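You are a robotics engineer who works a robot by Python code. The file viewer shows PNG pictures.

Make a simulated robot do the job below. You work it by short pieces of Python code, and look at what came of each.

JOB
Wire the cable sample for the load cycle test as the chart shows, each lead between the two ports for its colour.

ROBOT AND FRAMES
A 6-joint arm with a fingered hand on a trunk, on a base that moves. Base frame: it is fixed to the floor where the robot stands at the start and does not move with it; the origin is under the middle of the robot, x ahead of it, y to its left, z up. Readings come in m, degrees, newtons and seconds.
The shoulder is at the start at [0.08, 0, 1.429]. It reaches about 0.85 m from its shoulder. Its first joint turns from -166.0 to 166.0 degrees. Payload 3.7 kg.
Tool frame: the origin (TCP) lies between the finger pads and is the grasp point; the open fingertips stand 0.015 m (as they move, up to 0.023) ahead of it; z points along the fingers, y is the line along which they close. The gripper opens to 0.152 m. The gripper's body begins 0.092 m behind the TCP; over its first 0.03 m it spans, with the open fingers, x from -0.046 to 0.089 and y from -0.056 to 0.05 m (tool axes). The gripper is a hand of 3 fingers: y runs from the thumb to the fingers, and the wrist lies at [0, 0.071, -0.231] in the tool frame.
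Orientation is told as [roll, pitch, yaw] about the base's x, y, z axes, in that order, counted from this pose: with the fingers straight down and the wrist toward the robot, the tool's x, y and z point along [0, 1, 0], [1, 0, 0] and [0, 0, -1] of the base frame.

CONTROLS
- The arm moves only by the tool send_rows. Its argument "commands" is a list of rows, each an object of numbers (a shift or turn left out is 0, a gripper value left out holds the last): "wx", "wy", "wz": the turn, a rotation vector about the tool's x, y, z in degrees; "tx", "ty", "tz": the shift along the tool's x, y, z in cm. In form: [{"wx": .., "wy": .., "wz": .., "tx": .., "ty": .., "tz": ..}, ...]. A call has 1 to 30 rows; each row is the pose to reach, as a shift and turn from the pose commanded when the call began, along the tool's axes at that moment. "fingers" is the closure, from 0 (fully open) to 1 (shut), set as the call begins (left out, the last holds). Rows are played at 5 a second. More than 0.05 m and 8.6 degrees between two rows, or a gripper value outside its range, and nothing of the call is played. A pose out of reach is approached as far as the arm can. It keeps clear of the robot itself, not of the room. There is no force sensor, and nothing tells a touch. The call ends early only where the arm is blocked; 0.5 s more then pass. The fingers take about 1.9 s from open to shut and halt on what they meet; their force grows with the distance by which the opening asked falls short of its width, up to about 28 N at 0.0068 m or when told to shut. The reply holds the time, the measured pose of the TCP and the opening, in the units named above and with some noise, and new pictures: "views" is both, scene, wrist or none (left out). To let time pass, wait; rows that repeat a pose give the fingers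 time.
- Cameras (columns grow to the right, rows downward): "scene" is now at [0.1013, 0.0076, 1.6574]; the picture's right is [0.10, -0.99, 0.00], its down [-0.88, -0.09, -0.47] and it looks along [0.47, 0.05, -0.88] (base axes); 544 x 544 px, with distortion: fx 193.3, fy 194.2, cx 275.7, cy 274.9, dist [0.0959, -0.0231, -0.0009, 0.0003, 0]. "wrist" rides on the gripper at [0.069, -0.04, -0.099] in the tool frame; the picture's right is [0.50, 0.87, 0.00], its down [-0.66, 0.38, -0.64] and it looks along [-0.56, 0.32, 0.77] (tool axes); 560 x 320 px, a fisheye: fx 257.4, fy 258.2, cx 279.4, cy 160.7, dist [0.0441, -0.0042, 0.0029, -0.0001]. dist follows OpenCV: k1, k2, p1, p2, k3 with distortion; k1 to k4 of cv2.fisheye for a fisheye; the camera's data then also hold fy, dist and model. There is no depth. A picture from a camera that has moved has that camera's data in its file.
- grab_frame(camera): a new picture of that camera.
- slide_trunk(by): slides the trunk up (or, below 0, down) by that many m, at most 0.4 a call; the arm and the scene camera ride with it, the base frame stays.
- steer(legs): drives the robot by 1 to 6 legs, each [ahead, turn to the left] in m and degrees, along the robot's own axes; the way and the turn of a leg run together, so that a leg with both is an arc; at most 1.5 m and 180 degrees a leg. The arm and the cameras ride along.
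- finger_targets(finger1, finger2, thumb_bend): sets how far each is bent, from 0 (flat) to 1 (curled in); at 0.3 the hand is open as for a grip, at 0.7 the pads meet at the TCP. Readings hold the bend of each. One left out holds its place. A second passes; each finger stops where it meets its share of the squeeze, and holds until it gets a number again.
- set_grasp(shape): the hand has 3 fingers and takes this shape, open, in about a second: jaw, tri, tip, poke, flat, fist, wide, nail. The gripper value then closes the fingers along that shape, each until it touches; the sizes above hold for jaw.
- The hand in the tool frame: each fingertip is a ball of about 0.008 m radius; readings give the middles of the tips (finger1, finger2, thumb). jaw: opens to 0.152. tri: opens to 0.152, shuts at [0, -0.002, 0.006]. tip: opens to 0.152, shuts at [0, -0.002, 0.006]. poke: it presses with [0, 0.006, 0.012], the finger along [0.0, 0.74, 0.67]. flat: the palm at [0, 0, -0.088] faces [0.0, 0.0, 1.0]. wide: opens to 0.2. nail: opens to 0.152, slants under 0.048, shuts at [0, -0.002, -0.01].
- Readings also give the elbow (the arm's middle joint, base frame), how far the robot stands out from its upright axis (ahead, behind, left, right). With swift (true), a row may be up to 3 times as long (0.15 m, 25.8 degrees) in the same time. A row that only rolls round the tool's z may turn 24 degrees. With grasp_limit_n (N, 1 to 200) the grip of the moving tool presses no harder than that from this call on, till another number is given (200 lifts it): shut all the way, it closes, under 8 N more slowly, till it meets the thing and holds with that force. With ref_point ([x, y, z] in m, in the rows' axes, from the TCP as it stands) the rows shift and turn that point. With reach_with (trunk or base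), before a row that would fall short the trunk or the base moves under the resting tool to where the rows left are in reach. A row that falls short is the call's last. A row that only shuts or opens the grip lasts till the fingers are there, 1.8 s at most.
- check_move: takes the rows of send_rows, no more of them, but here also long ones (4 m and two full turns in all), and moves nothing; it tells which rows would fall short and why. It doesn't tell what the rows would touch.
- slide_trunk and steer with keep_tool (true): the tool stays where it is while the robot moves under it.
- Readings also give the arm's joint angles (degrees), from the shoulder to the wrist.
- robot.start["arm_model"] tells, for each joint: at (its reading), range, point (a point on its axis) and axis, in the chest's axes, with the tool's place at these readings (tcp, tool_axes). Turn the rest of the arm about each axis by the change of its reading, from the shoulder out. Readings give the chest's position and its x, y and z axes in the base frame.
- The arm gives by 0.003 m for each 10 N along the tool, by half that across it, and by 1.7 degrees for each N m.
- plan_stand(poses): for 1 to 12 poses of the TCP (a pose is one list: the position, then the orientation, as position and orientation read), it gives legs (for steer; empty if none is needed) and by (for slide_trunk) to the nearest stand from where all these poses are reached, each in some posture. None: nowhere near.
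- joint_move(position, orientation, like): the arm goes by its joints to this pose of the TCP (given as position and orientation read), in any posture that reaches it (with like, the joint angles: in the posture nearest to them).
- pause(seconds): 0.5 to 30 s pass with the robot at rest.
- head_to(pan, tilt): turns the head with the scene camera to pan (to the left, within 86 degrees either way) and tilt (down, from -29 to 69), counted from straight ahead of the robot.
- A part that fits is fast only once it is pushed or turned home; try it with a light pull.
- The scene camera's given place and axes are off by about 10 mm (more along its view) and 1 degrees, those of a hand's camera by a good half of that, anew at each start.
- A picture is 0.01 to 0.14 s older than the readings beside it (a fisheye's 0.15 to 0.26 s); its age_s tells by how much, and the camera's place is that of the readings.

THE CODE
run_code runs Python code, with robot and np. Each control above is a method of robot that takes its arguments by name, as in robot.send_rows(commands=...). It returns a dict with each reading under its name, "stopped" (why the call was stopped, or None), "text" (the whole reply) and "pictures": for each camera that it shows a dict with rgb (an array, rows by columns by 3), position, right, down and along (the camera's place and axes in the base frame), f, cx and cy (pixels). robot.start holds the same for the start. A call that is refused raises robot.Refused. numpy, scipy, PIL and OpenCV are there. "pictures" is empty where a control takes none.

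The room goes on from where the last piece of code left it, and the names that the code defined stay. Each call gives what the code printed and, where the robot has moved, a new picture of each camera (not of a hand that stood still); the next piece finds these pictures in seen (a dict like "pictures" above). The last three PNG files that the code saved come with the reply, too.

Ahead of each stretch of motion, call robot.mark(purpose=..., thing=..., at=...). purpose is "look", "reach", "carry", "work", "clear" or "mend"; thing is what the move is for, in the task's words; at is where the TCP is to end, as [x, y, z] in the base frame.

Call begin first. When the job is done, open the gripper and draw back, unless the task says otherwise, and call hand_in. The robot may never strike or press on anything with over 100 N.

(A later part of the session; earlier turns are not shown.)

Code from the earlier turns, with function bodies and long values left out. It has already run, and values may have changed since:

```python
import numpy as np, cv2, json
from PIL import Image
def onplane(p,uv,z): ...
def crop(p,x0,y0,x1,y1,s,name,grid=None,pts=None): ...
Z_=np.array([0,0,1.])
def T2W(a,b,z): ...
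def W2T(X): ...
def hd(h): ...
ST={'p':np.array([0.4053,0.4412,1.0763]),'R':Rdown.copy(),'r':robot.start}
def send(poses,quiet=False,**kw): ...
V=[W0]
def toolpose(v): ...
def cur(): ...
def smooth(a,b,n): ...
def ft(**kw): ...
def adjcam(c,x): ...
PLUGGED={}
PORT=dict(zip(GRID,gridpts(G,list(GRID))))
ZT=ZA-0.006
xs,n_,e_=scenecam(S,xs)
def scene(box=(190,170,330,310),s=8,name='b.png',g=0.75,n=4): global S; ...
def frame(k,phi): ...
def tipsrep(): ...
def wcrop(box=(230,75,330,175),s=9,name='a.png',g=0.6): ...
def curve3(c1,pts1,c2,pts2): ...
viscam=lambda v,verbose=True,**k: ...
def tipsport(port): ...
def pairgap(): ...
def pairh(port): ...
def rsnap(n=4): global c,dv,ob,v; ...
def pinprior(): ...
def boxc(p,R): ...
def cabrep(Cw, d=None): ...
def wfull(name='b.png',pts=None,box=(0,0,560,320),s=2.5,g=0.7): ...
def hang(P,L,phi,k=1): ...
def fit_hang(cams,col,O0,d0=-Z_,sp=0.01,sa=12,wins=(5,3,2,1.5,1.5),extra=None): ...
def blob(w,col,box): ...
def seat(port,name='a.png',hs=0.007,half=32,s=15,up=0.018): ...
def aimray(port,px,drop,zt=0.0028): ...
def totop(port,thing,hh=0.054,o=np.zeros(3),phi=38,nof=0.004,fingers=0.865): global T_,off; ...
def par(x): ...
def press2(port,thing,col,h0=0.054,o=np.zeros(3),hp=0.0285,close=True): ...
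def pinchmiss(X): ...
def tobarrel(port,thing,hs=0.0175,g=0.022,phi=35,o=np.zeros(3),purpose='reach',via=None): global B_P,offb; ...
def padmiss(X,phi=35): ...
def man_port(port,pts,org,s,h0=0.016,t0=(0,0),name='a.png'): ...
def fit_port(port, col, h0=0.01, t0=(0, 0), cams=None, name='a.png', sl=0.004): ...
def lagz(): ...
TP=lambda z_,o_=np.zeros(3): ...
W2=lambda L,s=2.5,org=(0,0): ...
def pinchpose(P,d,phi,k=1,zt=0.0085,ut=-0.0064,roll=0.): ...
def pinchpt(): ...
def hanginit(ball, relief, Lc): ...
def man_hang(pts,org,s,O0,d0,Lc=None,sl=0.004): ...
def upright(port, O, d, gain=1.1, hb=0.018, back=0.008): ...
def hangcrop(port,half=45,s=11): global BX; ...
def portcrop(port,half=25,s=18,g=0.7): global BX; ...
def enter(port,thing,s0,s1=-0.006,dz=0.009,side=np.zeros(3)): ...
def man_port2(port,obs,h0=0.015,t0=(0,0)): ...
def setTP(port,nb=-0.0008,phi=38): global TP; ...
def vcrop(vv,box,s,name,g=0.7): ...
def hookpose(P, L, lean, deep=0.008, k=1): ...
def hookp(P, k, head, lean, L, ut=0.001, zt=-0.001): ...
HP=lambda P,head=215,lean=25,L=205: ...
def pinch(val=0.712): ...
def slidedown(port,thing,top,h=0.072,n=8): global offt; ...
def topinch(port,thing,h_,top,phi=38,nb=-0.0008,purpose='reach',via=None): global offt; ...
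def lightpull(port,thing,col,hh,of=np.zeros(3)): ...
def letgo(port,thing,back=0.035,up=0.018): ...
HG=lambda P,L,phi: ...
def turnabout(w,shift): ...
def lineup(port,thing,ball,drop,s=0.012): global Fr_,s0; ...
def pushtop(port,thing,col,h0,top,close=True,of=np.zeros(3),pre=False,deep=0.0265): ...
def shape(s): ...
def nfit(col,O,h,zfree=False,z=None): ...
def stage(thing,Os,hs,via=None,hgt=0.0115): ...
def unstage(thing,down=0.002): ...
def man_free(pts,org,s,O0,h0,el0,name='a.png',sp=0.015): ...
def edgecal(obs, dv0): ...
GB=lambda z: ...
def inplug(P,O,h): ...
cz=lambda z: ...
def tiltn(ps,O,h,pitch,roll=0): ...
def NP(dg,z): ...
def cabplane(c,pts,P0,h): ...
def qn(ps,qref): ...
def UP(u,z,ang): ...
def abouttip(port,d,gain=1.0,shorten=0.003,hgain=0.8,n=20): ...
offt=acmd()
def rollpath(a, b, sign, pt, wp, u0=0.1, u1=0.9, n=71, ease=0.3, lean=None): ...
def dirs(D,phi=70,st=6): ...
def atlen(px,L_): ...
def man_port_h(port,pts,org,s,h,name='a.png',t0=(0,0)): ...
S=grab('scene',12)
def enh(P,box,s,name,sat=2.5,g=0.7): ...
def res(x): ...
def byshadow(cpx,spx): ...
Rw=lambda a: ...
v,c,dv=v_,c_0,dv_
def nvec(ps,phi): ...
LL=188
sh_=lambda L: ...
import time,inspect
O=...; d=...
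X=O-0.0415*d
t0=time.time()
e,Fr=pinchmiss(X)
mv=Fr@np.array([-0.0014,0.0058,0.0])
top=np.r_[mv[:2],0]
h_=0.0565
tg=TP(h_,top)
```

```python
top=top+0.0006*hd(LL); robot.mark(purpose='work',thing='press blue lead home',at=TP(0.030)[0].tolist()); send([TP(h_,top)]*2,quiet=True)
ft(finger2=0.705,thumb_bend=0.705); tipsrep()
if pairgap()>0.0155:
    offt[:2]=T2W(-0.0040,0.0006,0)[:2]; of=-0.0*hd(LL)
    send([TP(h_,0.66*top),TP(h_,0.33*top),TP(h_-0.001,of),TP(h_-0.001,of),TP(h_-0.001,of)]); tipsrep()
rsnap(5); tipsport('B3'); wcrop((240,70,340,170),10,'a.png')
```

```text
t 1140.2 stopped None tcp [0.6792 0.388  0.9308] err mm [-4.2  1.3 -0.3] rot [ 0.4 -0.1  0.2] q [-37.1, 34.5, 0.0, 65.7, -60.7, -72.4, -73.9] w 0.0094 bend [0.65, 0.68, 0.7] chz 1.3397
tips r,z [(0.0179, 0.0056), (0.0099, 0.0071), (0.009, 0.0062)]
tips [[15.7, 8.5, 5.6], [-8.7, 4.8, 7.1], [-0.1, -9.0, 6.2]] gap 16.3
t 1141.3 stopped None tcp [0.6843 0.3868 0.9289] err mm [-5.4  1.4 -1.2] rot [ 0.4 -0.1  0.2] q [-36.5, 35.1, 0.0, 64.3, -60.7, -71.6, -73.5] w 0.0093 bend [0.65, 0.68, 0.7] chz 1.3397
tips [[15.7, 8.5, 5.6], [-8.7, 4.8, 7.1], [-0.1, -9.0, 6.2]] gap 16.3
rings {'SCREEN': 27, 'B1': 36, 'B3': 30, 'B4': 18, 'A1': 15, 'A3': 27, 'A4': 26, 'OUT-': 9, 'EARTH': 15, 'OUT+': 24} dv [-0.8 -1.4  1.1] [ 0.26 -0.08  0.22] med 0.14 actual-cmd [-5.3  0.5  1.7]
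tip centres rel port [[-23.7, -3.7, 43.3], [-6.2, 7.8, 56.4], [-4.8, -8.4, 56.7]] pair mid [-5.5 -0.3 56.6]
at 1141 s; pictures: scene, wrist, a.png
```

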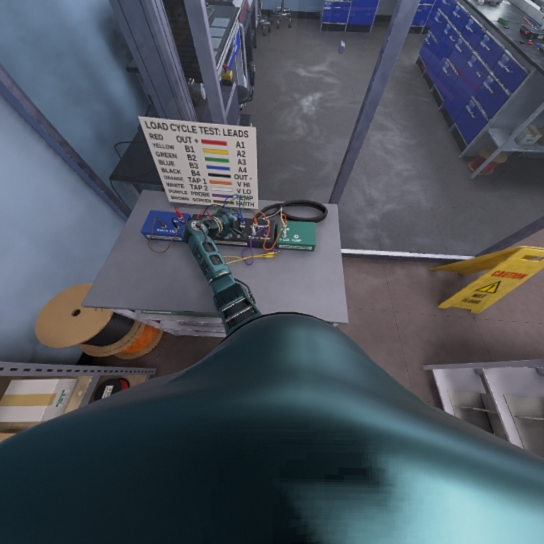

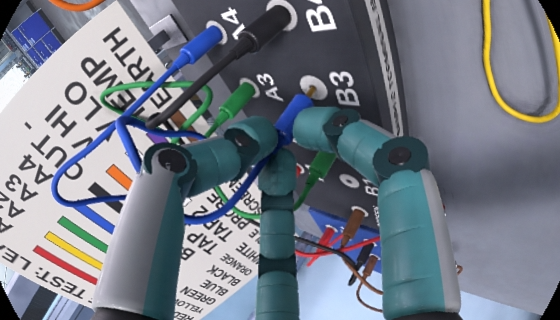

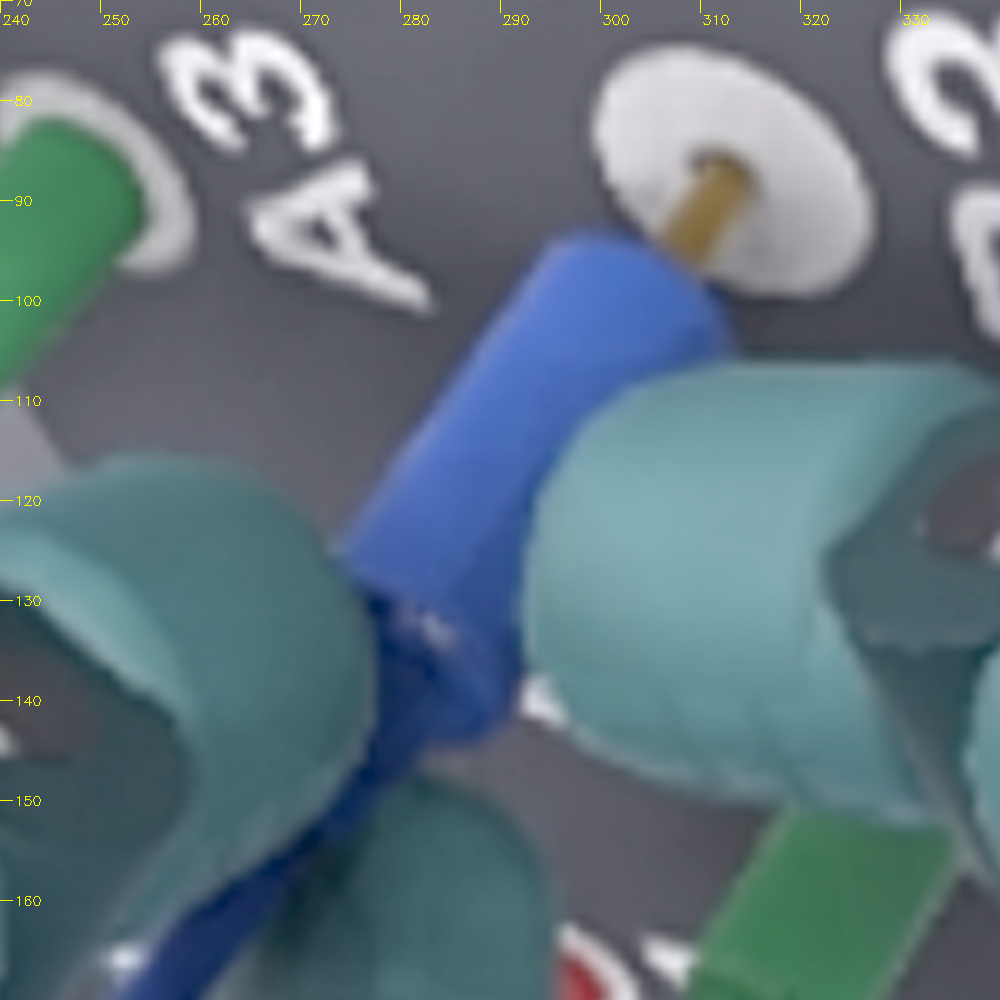

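```python
O,d=man_port('B3',{'side':[(530,278),(440,410),(360,520),(515,680)],'front':[(565,240),(600,232),(650,245),(705,290),(730,335)],'back':[(345,565),(400,590),(460,630),(495,700),(470,742)],'pin':[(672,215),(697,178),(720,243),(745,205)]},(240,70),10,h0=0.0135,t0=(0,0))
print(W2T(O-PORT['B3'])*1000,W2T(d)); X=O-0.0383*d; print('relief end',W2T(X-PORT['B3'])*1000); e,Fr=pinchmiss(X)
```

```text
manfit [13.7 -2.   0.6 -0.3  0.2] sd [0.5 0.7 0.7 0.4 0.1] rms 0.44
[-0.817   0.1726 13.6852] [ 0.0352 -0.0105 -0.9993]
relief end [-2.1648  0.5752 51.9594]
point from the pads (side,n,down) mm [-0.6  0.   2.8] px of pads [266.9 152.1] px of point [270.4 149.1]
at 1141 s; pictures: a.png
```

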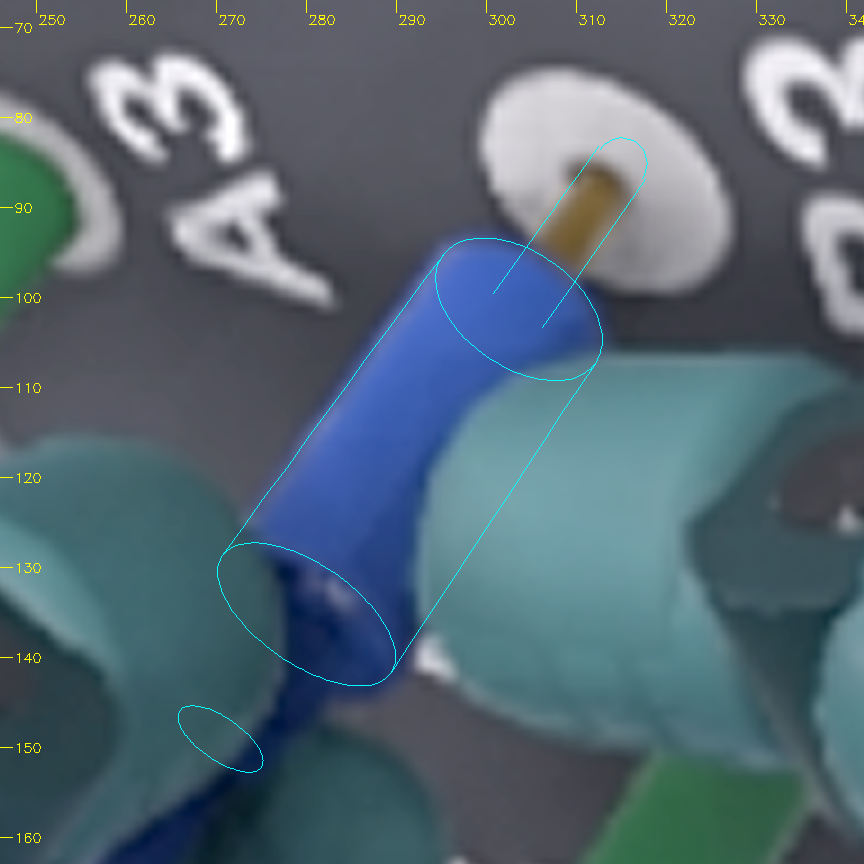

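```python
n=hd(LL); of=-0.0022*n
robot.mark(purpose='work',thing='press blue lead home',at=TP(0.030)[0].tolist())
send([TP(0.0555,of),TP(0.054,of),TP(0.052,of),TP(0.050,of),TP(0.048,of+0.0002*n),TP(0.046,of+0.0004*n),TP(0.046,of+0.0004*n)]); tipsrep()
rsnap(5); tipsport('B3'); wcrop((240,70,340,170),10,'a.png')
```

```text
t 1142.8 stopped None tcp [0.6869 0.387  0.9225] err mm [-4.6  1.3  1.9] rot [ 0.4 -0.4  0.2] q [-36.4, 35.7, 0.0, 61.3, -61.6, -70.3, -71.2] w 0.0093 bend [0.65, 0.69, 0.7] chz 1.3401
tips [[15.7, 8.5, 5.6], [-8.7, 4.8, 7.1], [-0.1, -9.0, 6.2]] gap 16.3
rings {'SCREEN': 27, 'B1': 36, 'B3': 22, 'B4': 22, 'A1': 14, 'A3': 27, 'A4': 26, 'OUT-': 15, 'EARTH': 16, 'OUT+': 22} dv [ 1.  -1.5  0.7] [ 0.27 -0.02  0.24] med 0.16 actual-cmd [-3.7  0.7  3.8]
tip centres rel port [[-20.2, -3.2, 35.9], [-2.8, 8.3, 49.1], [-1.4, -7.9, 49.3]] pair mid [-2.1  0.2 49.2]
at 1143 s; pictures: scene, wrist, a.png
```

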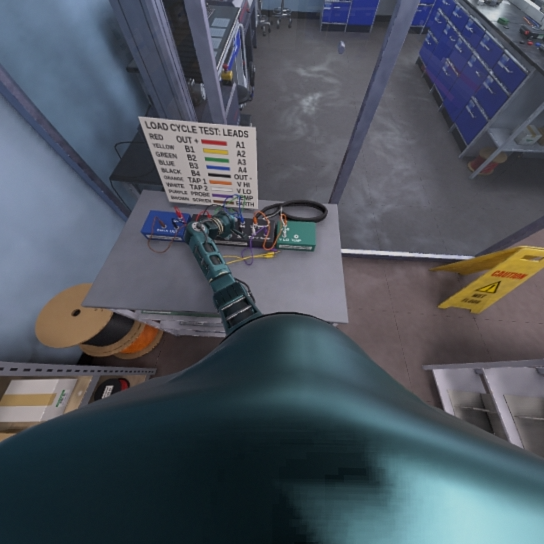

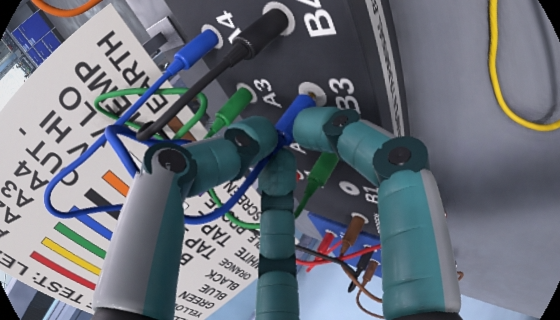

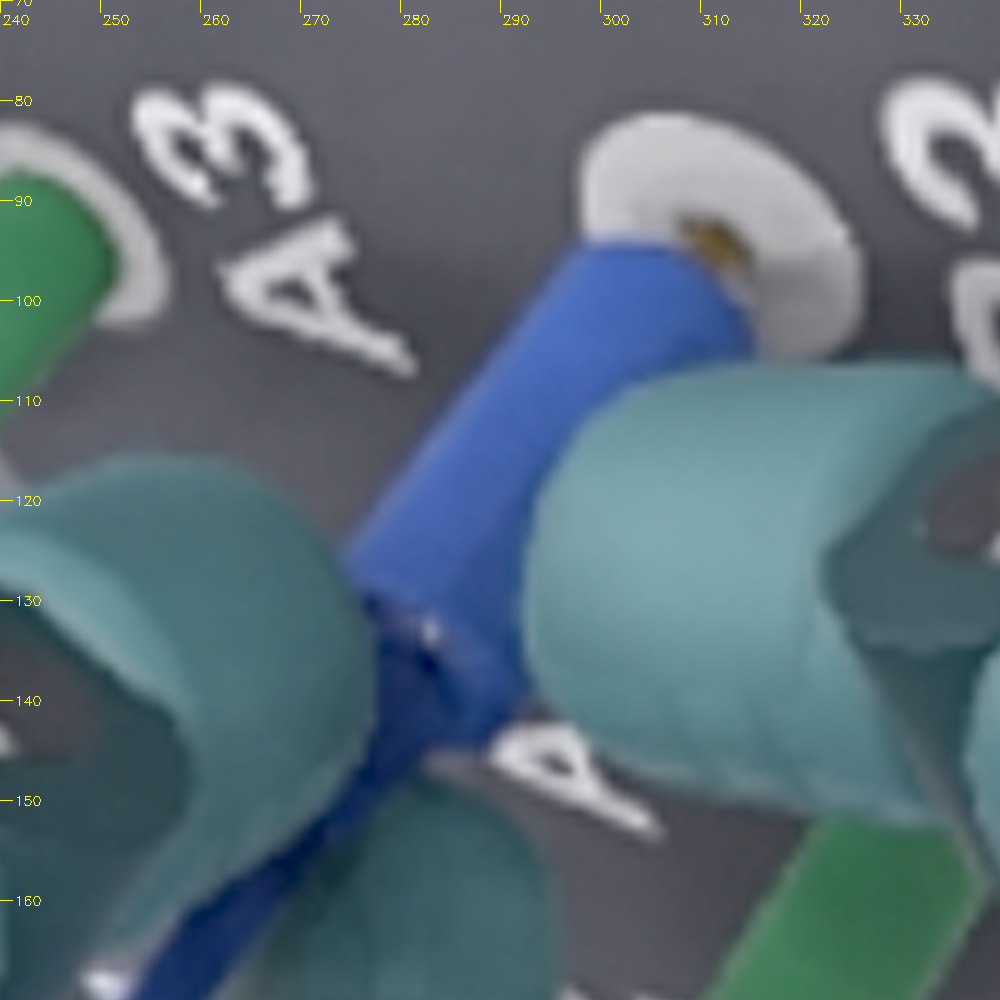

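```python
z0=-0.0010; lag=lambda:ST['r']['position'][2]-cur()[0][2]-z0
send([TP(0.043,of+0.0007*n),TP(0.040,of+0.0010*n),TP(0.037,of+0.0013*n),TP(0.034,of+0.0016*n),TP(0.031,of+0.002*n),TP(0.031,of+0.002*n),TP(0.031,of+0.002*n)]); tipsrep(); print('lag',round(lag()*1000,1))
rsnap(4); tipsport('B3'); seat('B3',hs=0.0,half=45,s=10)
```

```text
t 1144.7 stopped None tcp [0.6853 0.3864 0.9098] err mm [-4.6  0.9  4.2] rot [ 0.5 -0.8  0.2] q [-36.5, 35.5, 0.0, 59.1, -62.7, -69.0, -68.5] w 0.0105 bend [0.65, 0.68, 0.7] chz 1.3394
tips [[15.7, 8.5, 5.6], [-9.5, 5.6, 6.5], [0.0, -11.2, 7.3]] gap 19.3
lag 5.2
rings {'SCREEN': 28, 'B1': 36, 'B2': 14, 'B3': 16, 'B4': 27, 'A1': 6, 'A3': 27, 'A4': 26, 'OUT-': 10, 'EARTH': 13, 'OUT+': 18} dv [ 0.6 -1.3  0.2] [ 0.35 -0.13  0.24] med 0.16 actual-cmd [-2.7  0.4  7.6]
tip centres rel port [[-20.7, -3.8, 24.6], [-3.7, 8.8, 38.6], [-0.3, -10.2, 38.0]] pair mid [-2.  -0.7 38.3]
at 1145 s; pictures: scene, wrist, a.png
```

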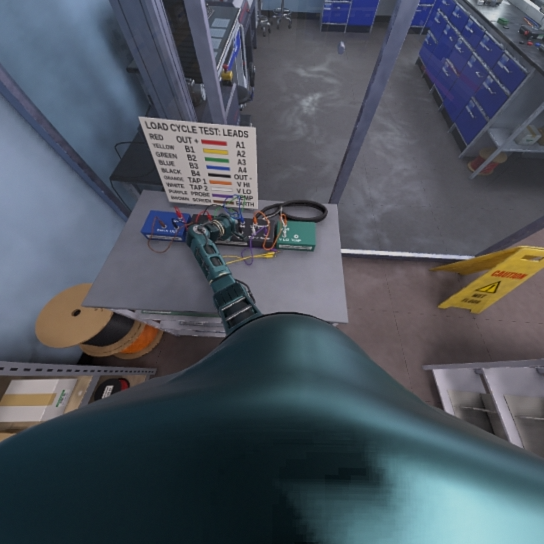

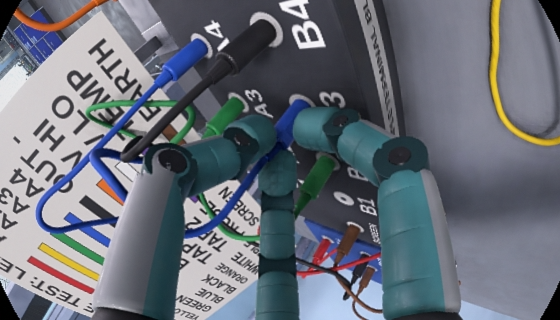

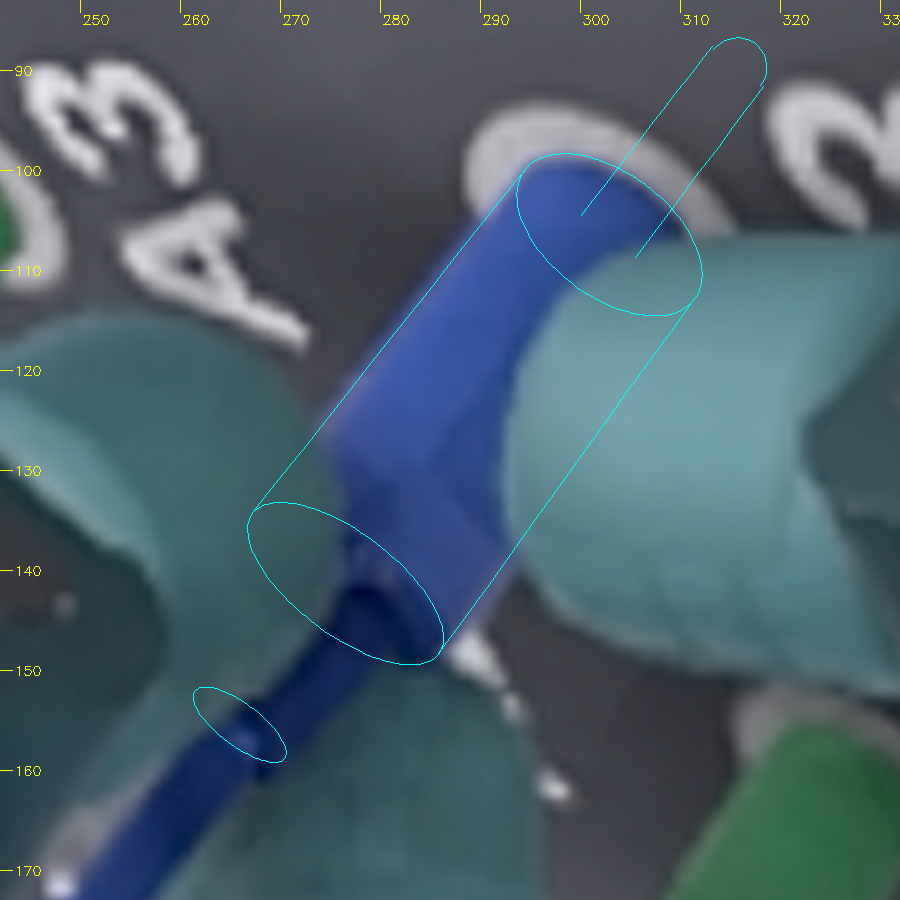

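```python
send([TP(0.029,of+0.0023*n)]+[TP(0.027,of+0.0028*n)]*3); tipsrep(); print('lag',round(lag()*1000,1))
rsnap(4); tipsport('B3'); hh=pairh('B3'); seat('B3','b.png',hs=0.0,half=45,s=10)
if 0.0345<hh<0.0392: lightpull('B3','blue lead','blue',hh+0.0008,of+0.001*n)
print(PLUGGED)
```

```text
t 1146.0 stopped None tcp [0.685  0.3864 0.9095] err mm [-4.1  1.1  7.9] rot [ 0.7 -1.3  0.2] q [-36.5, 35.4, 0.0, 58.8, -63.1, -68.7, -67.7] w 0.0105 bend [0.65, 0.68, 0.7] chz 1.341
tips [[15.7, 8.5, 5.6], [-9.4, 6.0, 8.1], [0.0, -11.2, 7.3]] gap 19.6
lag 8.9
rings {'SCREEN': 27, 'B1': 36, 'B2': 16, 'B3': 16, 'B4': 27, 'A1': 6, 'A3': 27, 'A4': 26, 'OUT-': 6, 'EARTH': 5, 'OUT+': 15} dv [-0.3 -1.1 -0.8] [ 0.18 -0.13  0.18] med 0.17 actual-cmd [-2.   0.4 10.6]
tip centres rel port [[-20.7, -3.8, 23.6], [-3.0, 9.1, 36.3], [-0.3, -10.3, 37.0]] pair mid [-1.6 -0.6 36.7]
t 1147.1 stopped None tcp [0.6864 0.3872 0.9129] err mm [-4.5  1.6 -1.2] rot [ 0.4 -0.1  0.2] q [-36.4, 35.6, 0.0, 59.8, -62.0, -69.6, -69.8] w 0.0097 bend [0.65, 0.68, 0.7] chz 1.3398
tips [[15.7, 8.5, 5.6], [-8.6, 4.9, 7.9], [-0.1, -9.9, 7.1]] gap 17.1
rings {'SCREEN': 26, 'B1': 36, 'B2': 13, 'B3': 17, 'B4': 27, 'A3': 26, 'A4': 26, 'OUT-': 8, 'EARTH': 11, 'OUT+': 17} dv [-0.6 -1.5  1. ] [ 0.29 -0.15  0.19] med 0.15 actual-cmd [-3.9  0.6  0.3]
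tip centres rel port [[-21.1, -3.5, 25.9], [-3.3, 8.2, 38.3], [-1.3, -8.8, 38.8]] pair mid [-2.3 -0.3 38.6]
rose by 1.1
{'OUT+': 'red', 'A1': 'red', 'SCREEN': 'brown', 'OUT-': 'black', 'EARTH': 'brown', 'A3': 'green', 'B2': 'green', 'B4': 'black', 'VLO': 'white', 'TAP1': 'orange', 'VHI': 'orange', 'TAP2': 'white', 'PROBE': 'purple', 'A4': 'blue', 'B3': 'blue'}
at 1147 s; pictures: scene, wrist, b.png, a.png
```

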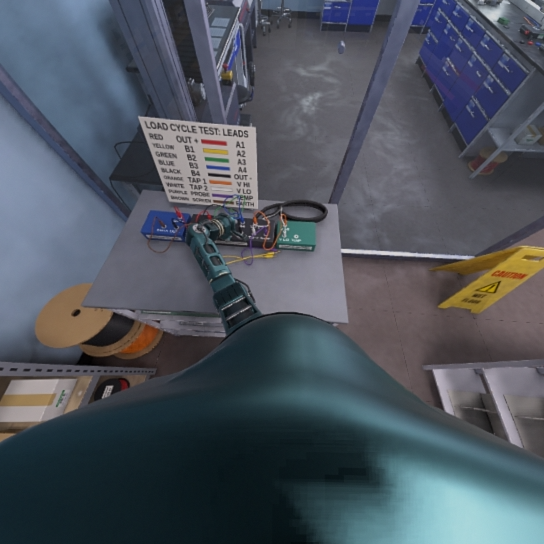

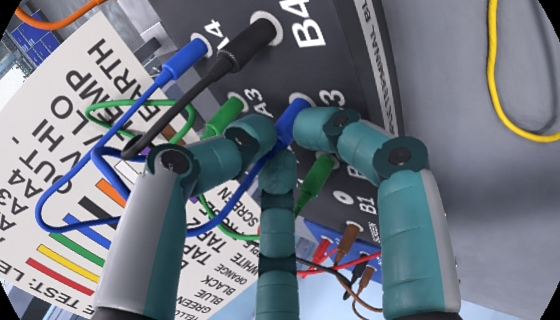

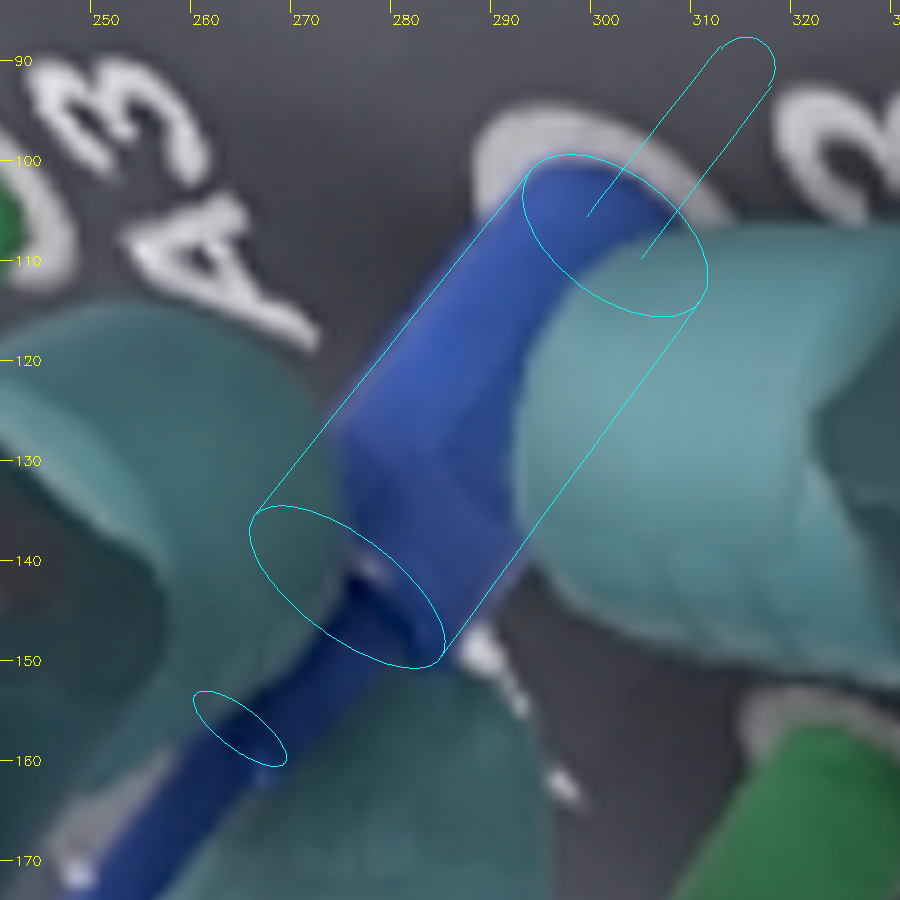

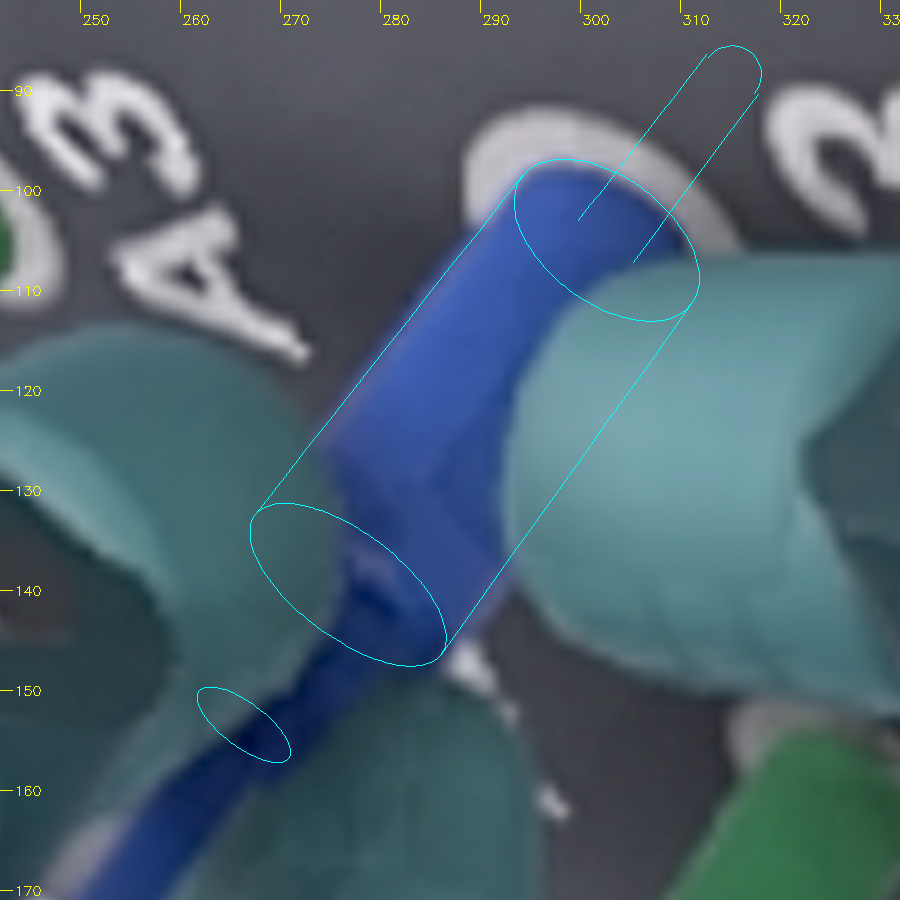

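```python
scene((205,195,315,285),11,'b.png',0.75,8); Sc=adjcam(S,xs); enh(S,(235,225,295,275),18,'a.png',sat=2.2)
seat('B2','c.png',hs=0.0,half=30,s=12)
```

```text
at 1147 s; pictures: b.png, a.png, c.png
```

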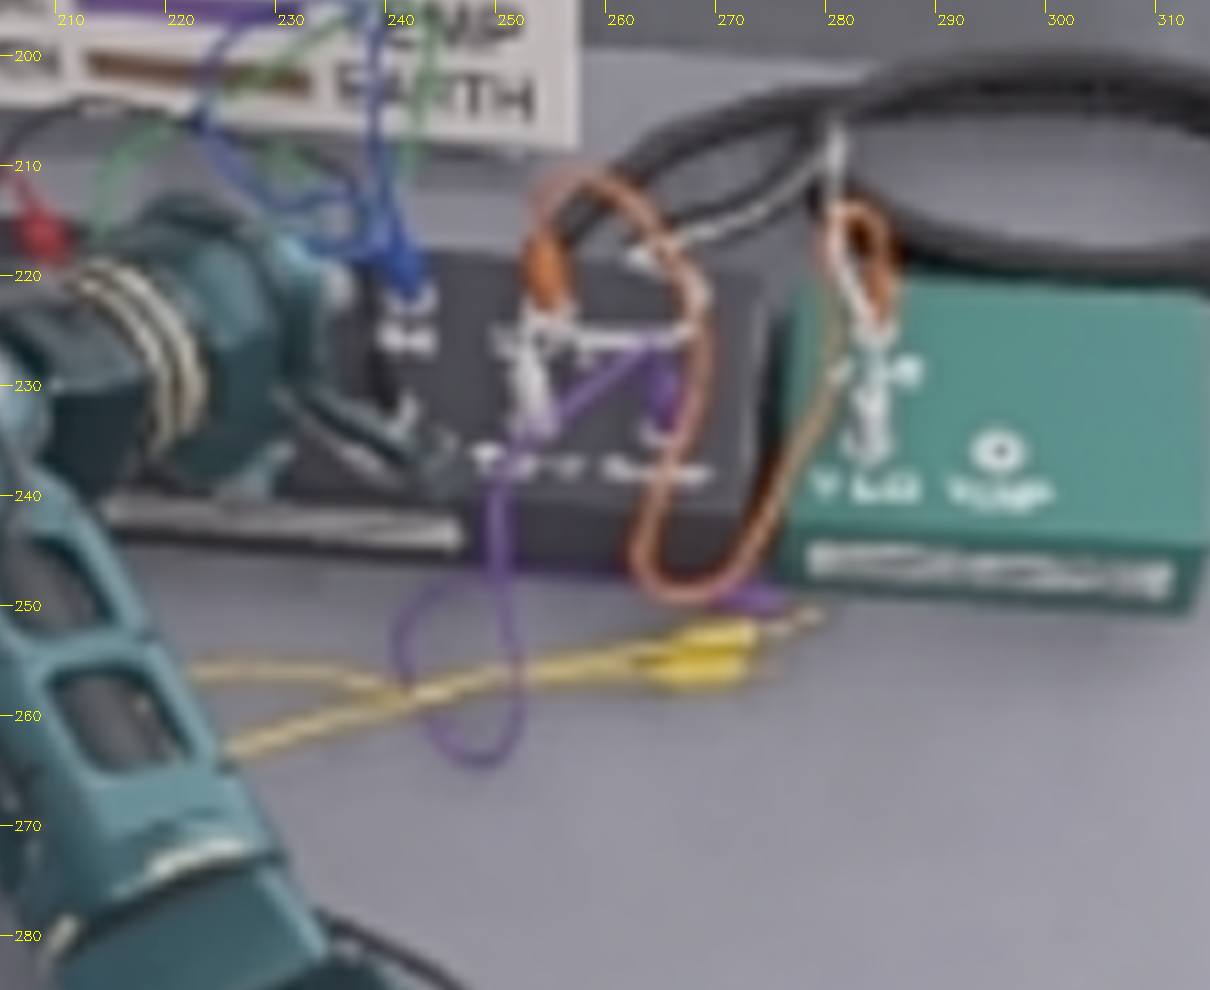

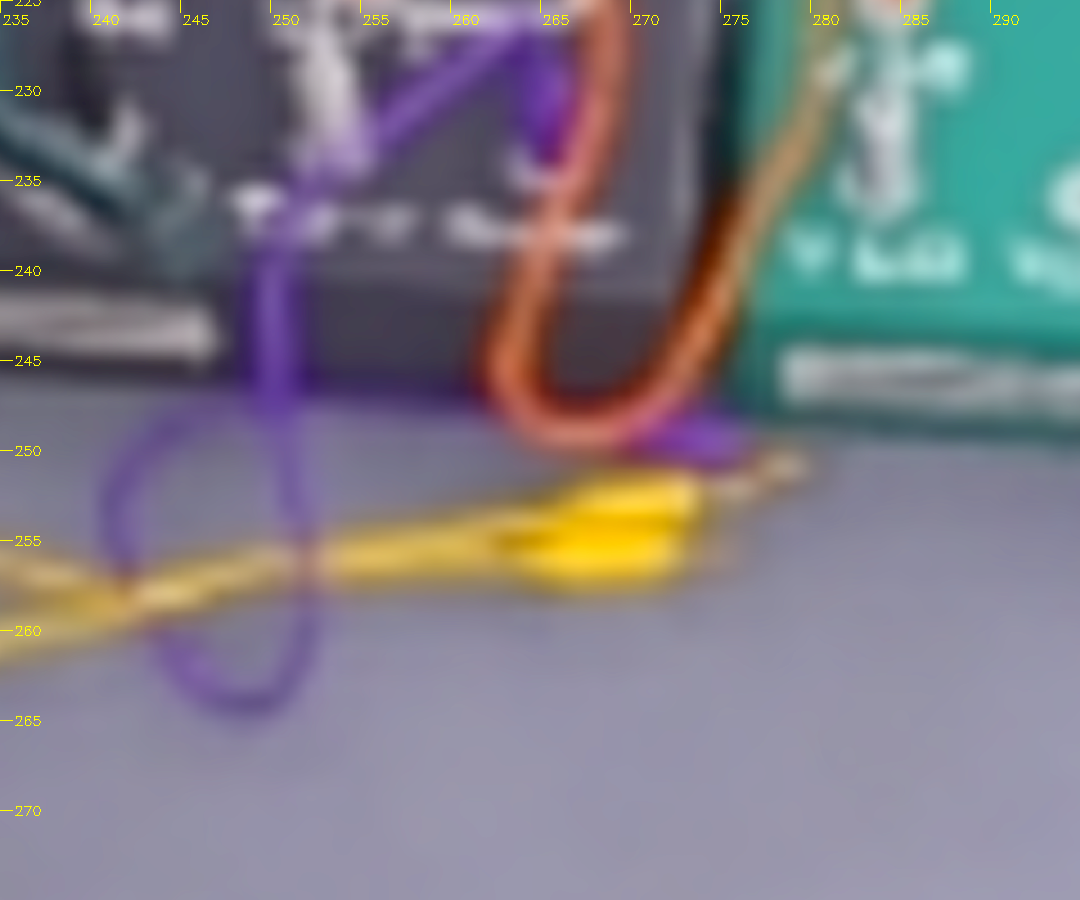

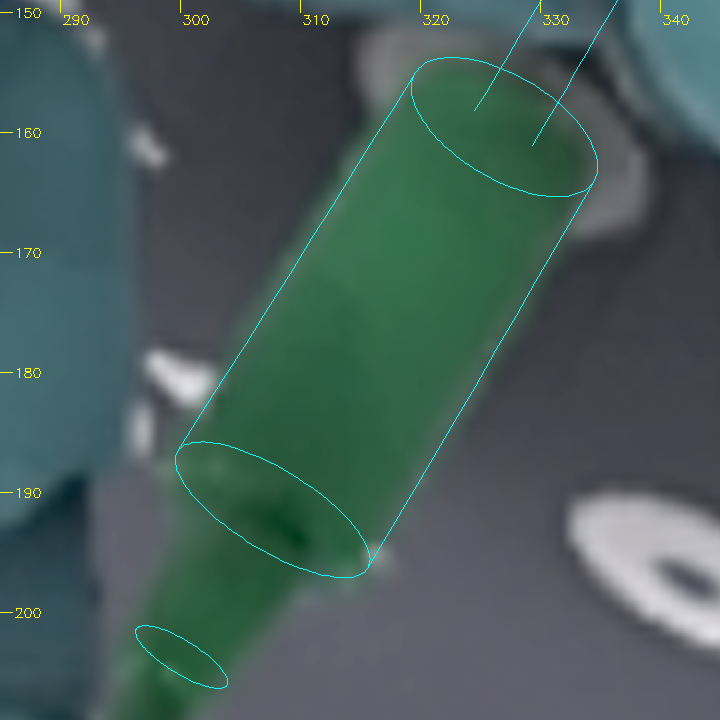

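```python
print(len(V))
def ymask(im):
    im=im.astype(int); return (im[...,0]>150)&(im[...,1]>120)&(im[...,2]<im[...,1]-60)&(im[...,0]-im[...,1]<60)
ims=[]
for i in range(len(V)-30,len(V)):
    w=V[i]; print(i,round(w['r']['time']) if 'time' in w['r'] else '',W2T(np.array(w['r']['position'])).round(3),ymask(w['rgb']).sum())
sel=list(range(len(V)-24,len(V)-15))
rows=[np.hstack([V[j]['rgb'] for j in sel[k:k+3]]) for k in (0,3,6)]
Image.fromarray(np.vstack(rows)).save('a.png'); print(sel)
```

```text
423
393 1084 [0.759 0.303 1.036] 38
394 1086 [0.76  0.307 1.034] 30
395 1088 [0.762 0.312 1.031] 10
396 1090 [0.761 0.308 1.024] 18
397 1093 [0.75  0.339 0.957] 594
398 1095 [0.744 0.338 0.93 ] 615
399 1101 [0.749 0.334 0.91 ] 622
400 1102 [0.748 0.335 0.914] 601
401 1106 [0.654 0.315 1.027] 741
402 1109 [0.578 0.391 0.891] 1904
403 1110 [0.605 0.391 0.869] 2286
404 1112 [0.606 0.392 0.868] 2282
405 1116 [0.678 0.388 1.006] 619
406 1119 [0.683 0.385 0.977] 818
407 1119 [0.683 0.385 0.977] 830
408 1122 [0.688 0.391 0.962] 729
409 1124 [0.689 0.393 0.945] 1158
410 1125 [0.685 0.388 0.929] 1424
411 1127 [0.687 0.39  0.929] 1435
412 1128 [0.684 0.389 0.927] 1538
413 1129 [0.683 0.387 0.929] 1741
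414 1135 [0.687 0.388 0.901] 1834
415 1135 [0.687 0.388 0.901] 1803
416 1137 [0.686 0.388 0.93 ] 1430
417 1138 [0.679 0.388 0.93 ] 2092
418 1141 [0.684 0.387 0.929] 1669
419 1143 [0.687 0.387 0.922] 1409
420 1145 [0.685 0.386 0.91 ] 1599
421 1146 [0.685 0.386 0.91 ] 1608
422 1147 [0.686 0.387 0.913] 1621
[399, 400, 401, 402, 403, 404, 405, 406, 407]
at 1147 s; pictures: a.png
```

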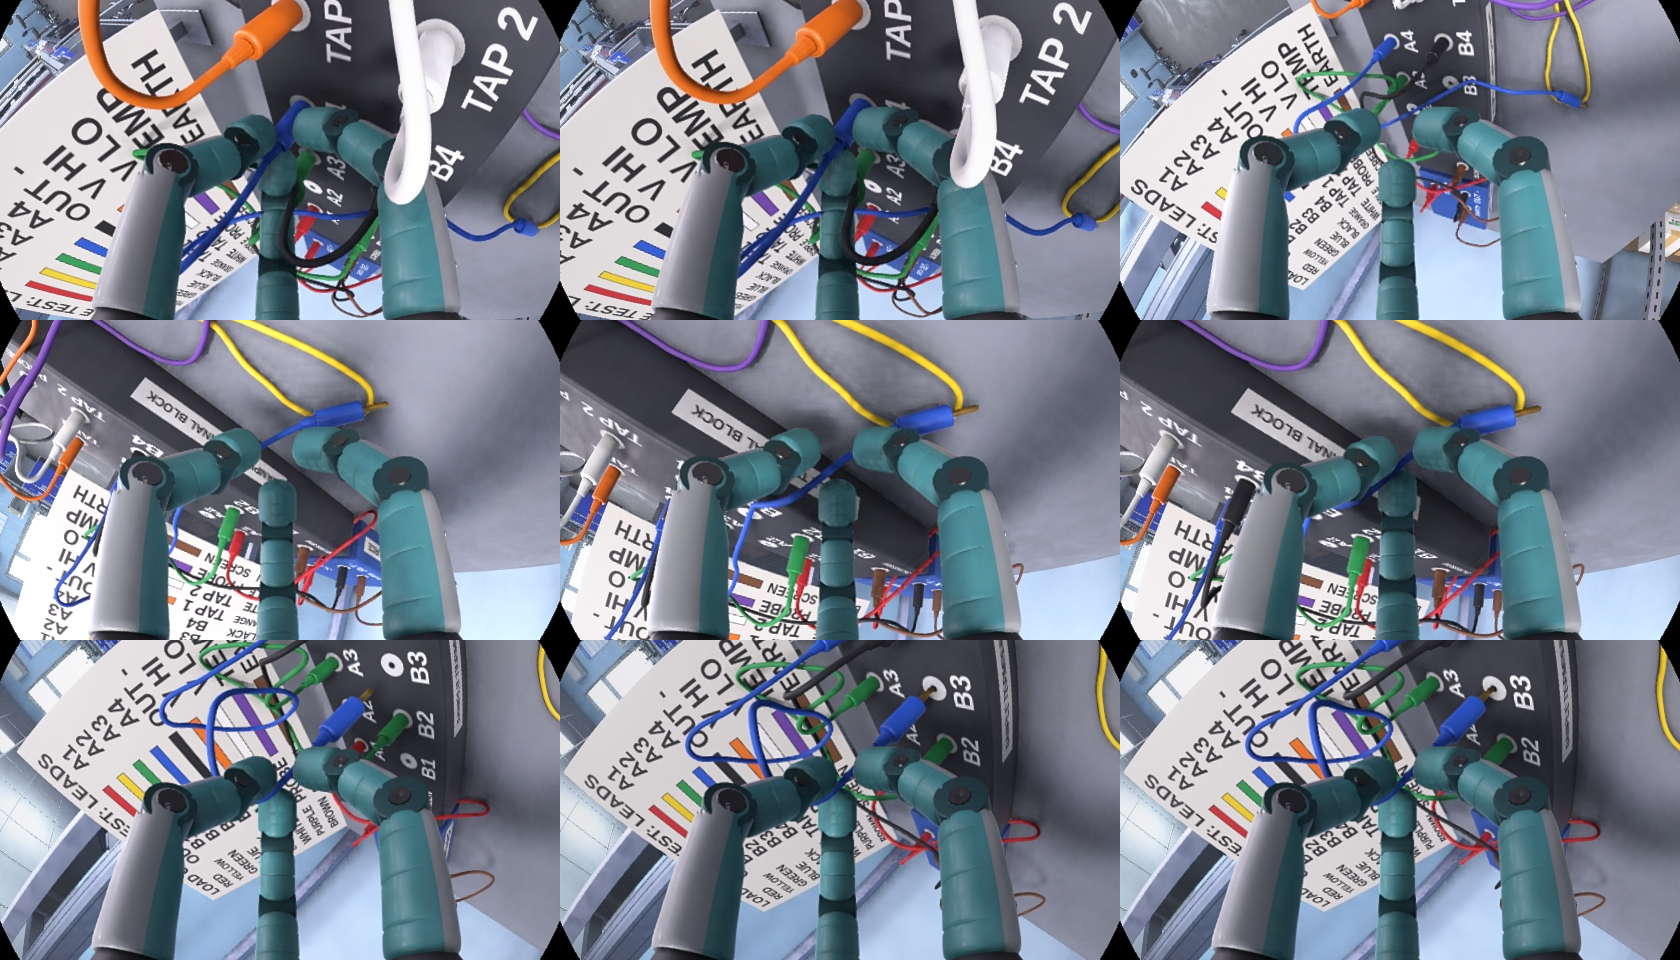

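```python
from scipy import ndimage as ndi
def ycen(im,mask=ymask):
    m=mask(im); m=ndi.binary_opening(m,np.ones((2,2))); dt=ndi.distance_transform_edt(m); dt=ndi.gaussian_filter(dt,0.8)
    rid=m&(((dt>=np.roll(dt,1,0))&(dt>=np.roll(dt,-1,0)))|((dt>=np.roll(dt,1,1))&(dt>=np.roll(dt,-1,1))))&(dt>0.9)
    return np.argwhere(rid)[:,::-1].astype(float)
CV={i:viscam(V[i])[0] for i in (400,401,402,403,415)}
def big(i,box,s,name):
    o=crop(V[i],*box,s,None,10); Image.fromarray((255*(o/255.)**0.75).astype(np.uint8)).save(name)
big(401,(380,0,500,120),8,'a.png'); big(403,(170,0,430,130),5,'b.png'); big(402,(170,0,430,130),5,'c.png')
```

```text
rings {'SCREEN': 7, 'B1': 7, 'B4': 4, 'TAP2': 18, 'A1': 15, 'A2': 25, 'A3': 14, 'A4': 16, 'TAP1': 12, 'OUT+': 13} dv [ 1.1 -1.6  0.1] [ 0.23 -0.13  0.21] med 0.15 actual-cmd [-2.7  0.6 -0.8]
rings {'SCREEN': 16, 'B3': 21, 'B4': 26, 'A2': 16, 'A3': 21, 'A4': 24} dv [ 3.  -1.1  0.2] [-0.01 -0.13  0.42] med 0.13 actual-cmd [-0.7 -1.1  0.3]
rings {'SCREEN': 27, 'B2': 23, 'B4': 18, 'TAP2': 26, 'PROBE': 13, 'A1': 12, 'A2': 34, 'TAP1': 6, 'OUT-': 7, 'EARTH': 4, 'OUT+': 3} dv [ 0.3 -1.9  1. ] [0.13 0.04 0.24] med 0.16 actual-cmd [-4.8 -0.4  0.6]
rings {'SCREEN': 27, 'B2': 26, 'B3': 21, 'B4': 9, 'TAP2': 27, 'A1': 8, 'A2': 33, 'A3': 12, 'A4': 10, 'TAP1': 11} dv [ 1.1 -1.9  0.7] [ 0.19 -0.01  0.04] med 0.15 actual-cmd [-3.6  0.1  0.9]
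rings {'SCREEN': 27, 'B1': 36, 'B2': 26, 'B3': 17, 'B4': 27, 'A3': 18, 'A4': 24, 'OUT-': 5, 'EARTH': 6, 'OUT+': 13} dv [-0.  -0.6  0.6] [ 0.27 -0.07  0.23] med 0.15 actual-cmd [-2.3  0.5  1.7]
at 1147 s; pictures: a.png, b.png, c.png
```

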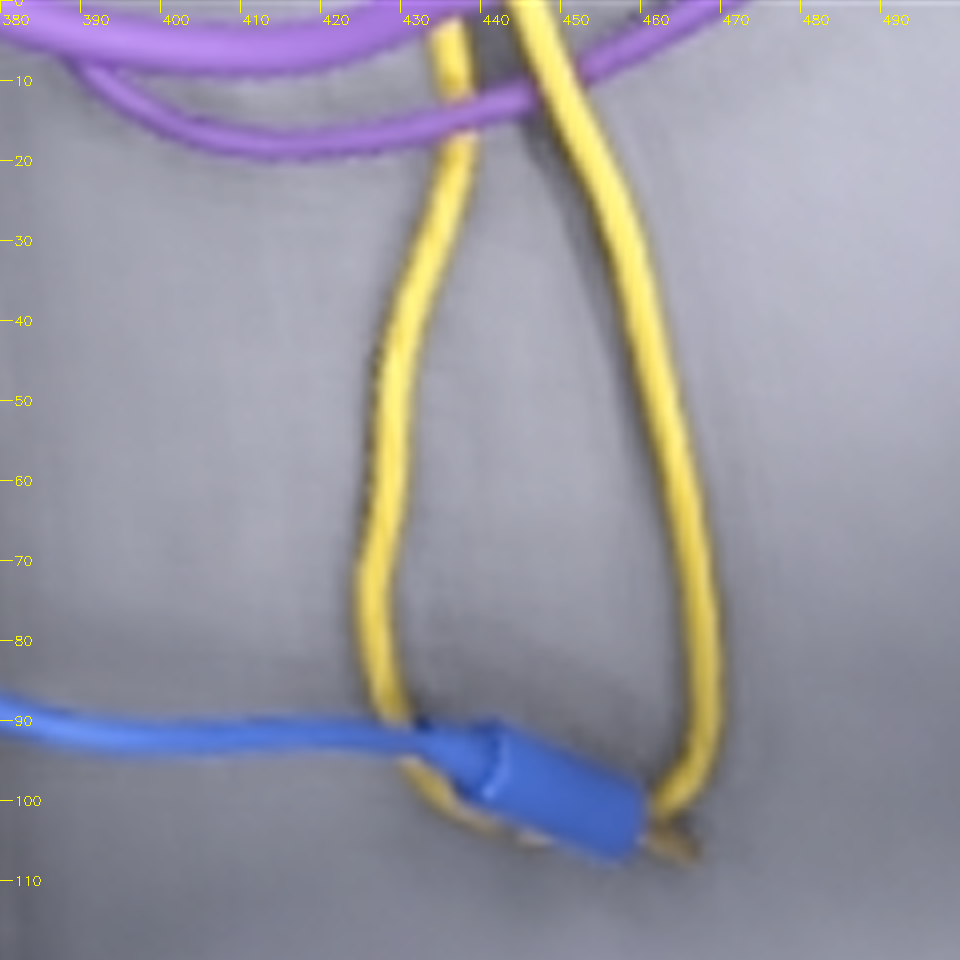

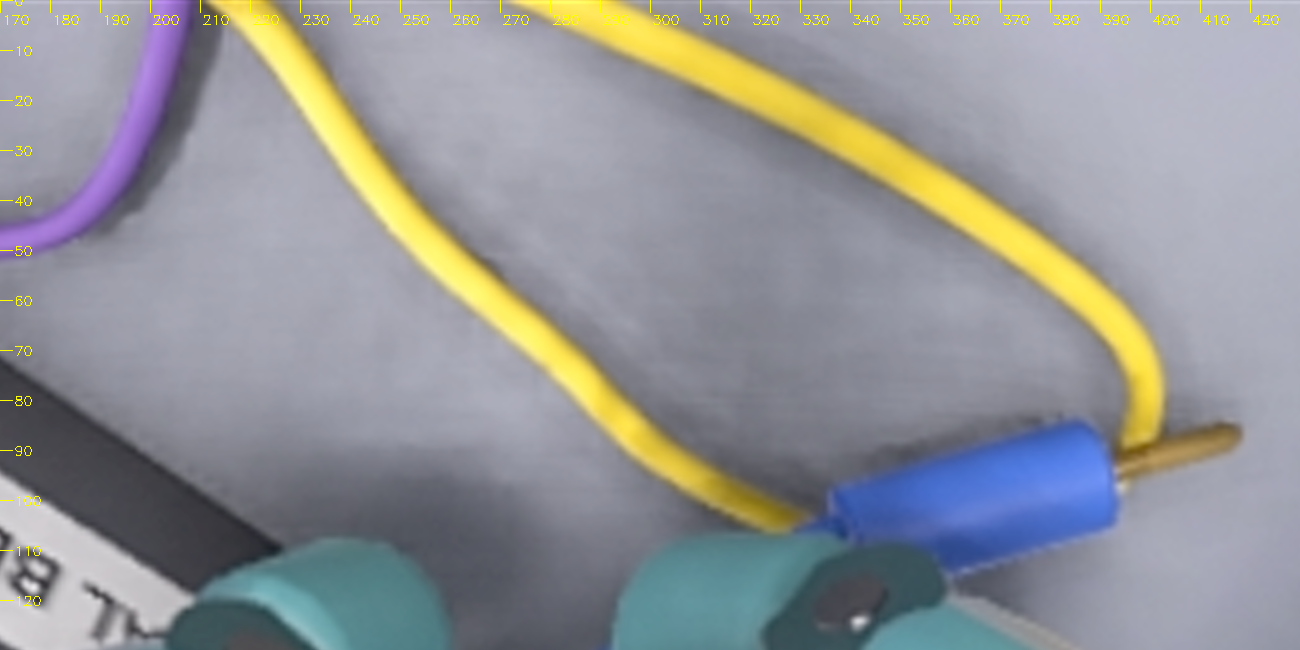

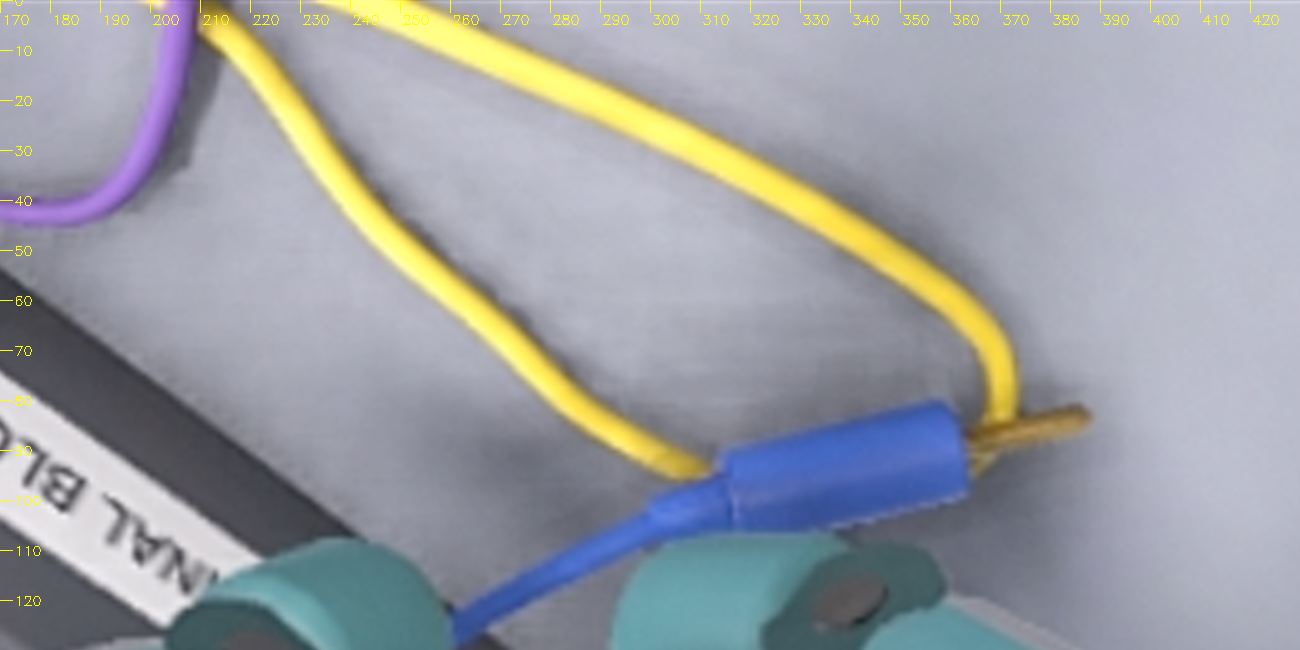

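```python
n401=W2([(530,5),(565,85),(615,205),(645,315),(670,440),(695,560),(708,650),(705,740),(690,785)],8,(380,0))
f401=W2([(447,25),(457,100),(458,160),(425,250),(400,340),(392,440),(378,560),(378,650),(392,710)],8,(380,0))
n403=W2([(580,5),(700,58),(820,118),(950,190),(1050,265),(1120,335),(1145,395),(1143,430)],5,(170,0))
f403=W2([(245,8),(300,70),(355,155),(420,235),(500,315),(590,395),(660,460),(760,510)],5,(170,0))
n402=W2([(370,5),(480,48),(600,105),(720,165),(850,230),(945,295),(995,360),(1002,410)],5,(170,0))
print(curve3(CV[403],n403,CV[401],n401).round(4)); print(curve3(CV[402],n402,CV[401],n401).round(4)); print(curve3(CV[403],f403,CV[401],f401).round(4))
nS=[(225,263.2),(232,261),(238,259.2),(243,258),(250,256.5),(257,255.5),(262,254)]
print(curve3(CV[401],n401,Sc,nS).round(4))
print(W2T(onplane(Sc,np.array([(263.5,253.8),(273.5,252.3),(263,255.8),(272.5,256),(248,264),(241,253),(250,247.5),(276,250)]),ZT+0.005)).round(3))
```

```text
[[0.5669 0.3474 0.8285 0.2747]
 [0.5629 0.3579 0.8275 0.0646]
 [0.5582 0.3688 0.8277 0.1755]
 [0.5535 0.3826 0.8261 0.1505]
 [0.5497 0.3942 0.8273 0.2273]
 [0.5479 0.4053 0.8274 0.2354]
 [0.5485 0.4115 0.83   1.4618]
 [0.549  0.41   0.8366 3.9619]]
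[[0.5719 0.3348 0.8277 0.2757]
 [0.5674 0.3466 0.8262 0.3286]
 [0.5621 0.36   0.8258 0.0013]
 [0.5568 0.3739 0.825  0.1186]
 [0.5512 0.3901 0.8222 0.2764]
 [0.5474 0.4042 0.821  0.1536]
 [0.5473 0.4158 0.821  0.2434]
 [0.5481 0.4193 0.8265 4.9954]]
[[0.5941 0.3271 0.8204 0.0312]
 [0.596  0.3353 0.8199 0.2698]
 [0.5979 0.3451 0.8225 0.0036]
 [0.5995 0.3557 0.8237 0.4357]
 [0.5985 0.3671 0.8268 0.2339]
 [0.5991 0.3813 0.8262 0.4315]
 [0.5977 0.3917 0.8285 0.0396]
 [0.595  0.4062 0.826  0.2578]]
[[0.5877 0.3008 0.8377 0.0034]
 [0.5831 0.3085 0.8407 0.0639]
 [0.5762 0.3207 0.844  0.0602]
 [0.5708 0.3336 0.8439 0.0293]
 [0.5646 0.3511 0.8404 0.0325]
 [0.5578 0.3686 0.838  0.039 ]
 [0.5525 0.3838 0.8345 0.0698]
 [0.5512 0.3921 0.8429 1.7016]
 [0.5524 0.3961 0.848  3.1371]]
[[0.623 0.225 0.825]
 [0.636 0.18  0.825]
 [0.612 0.226 0.825]
 [0.615 0.182 0.825]
 [0.562 0.289 0.825]
 [0.617 0.329 0.825]
 [0.652 0.292 0.825]
 [0.649 0.169 0.825]]
at 1147 s; pictures: none, as the robot has not moved
```

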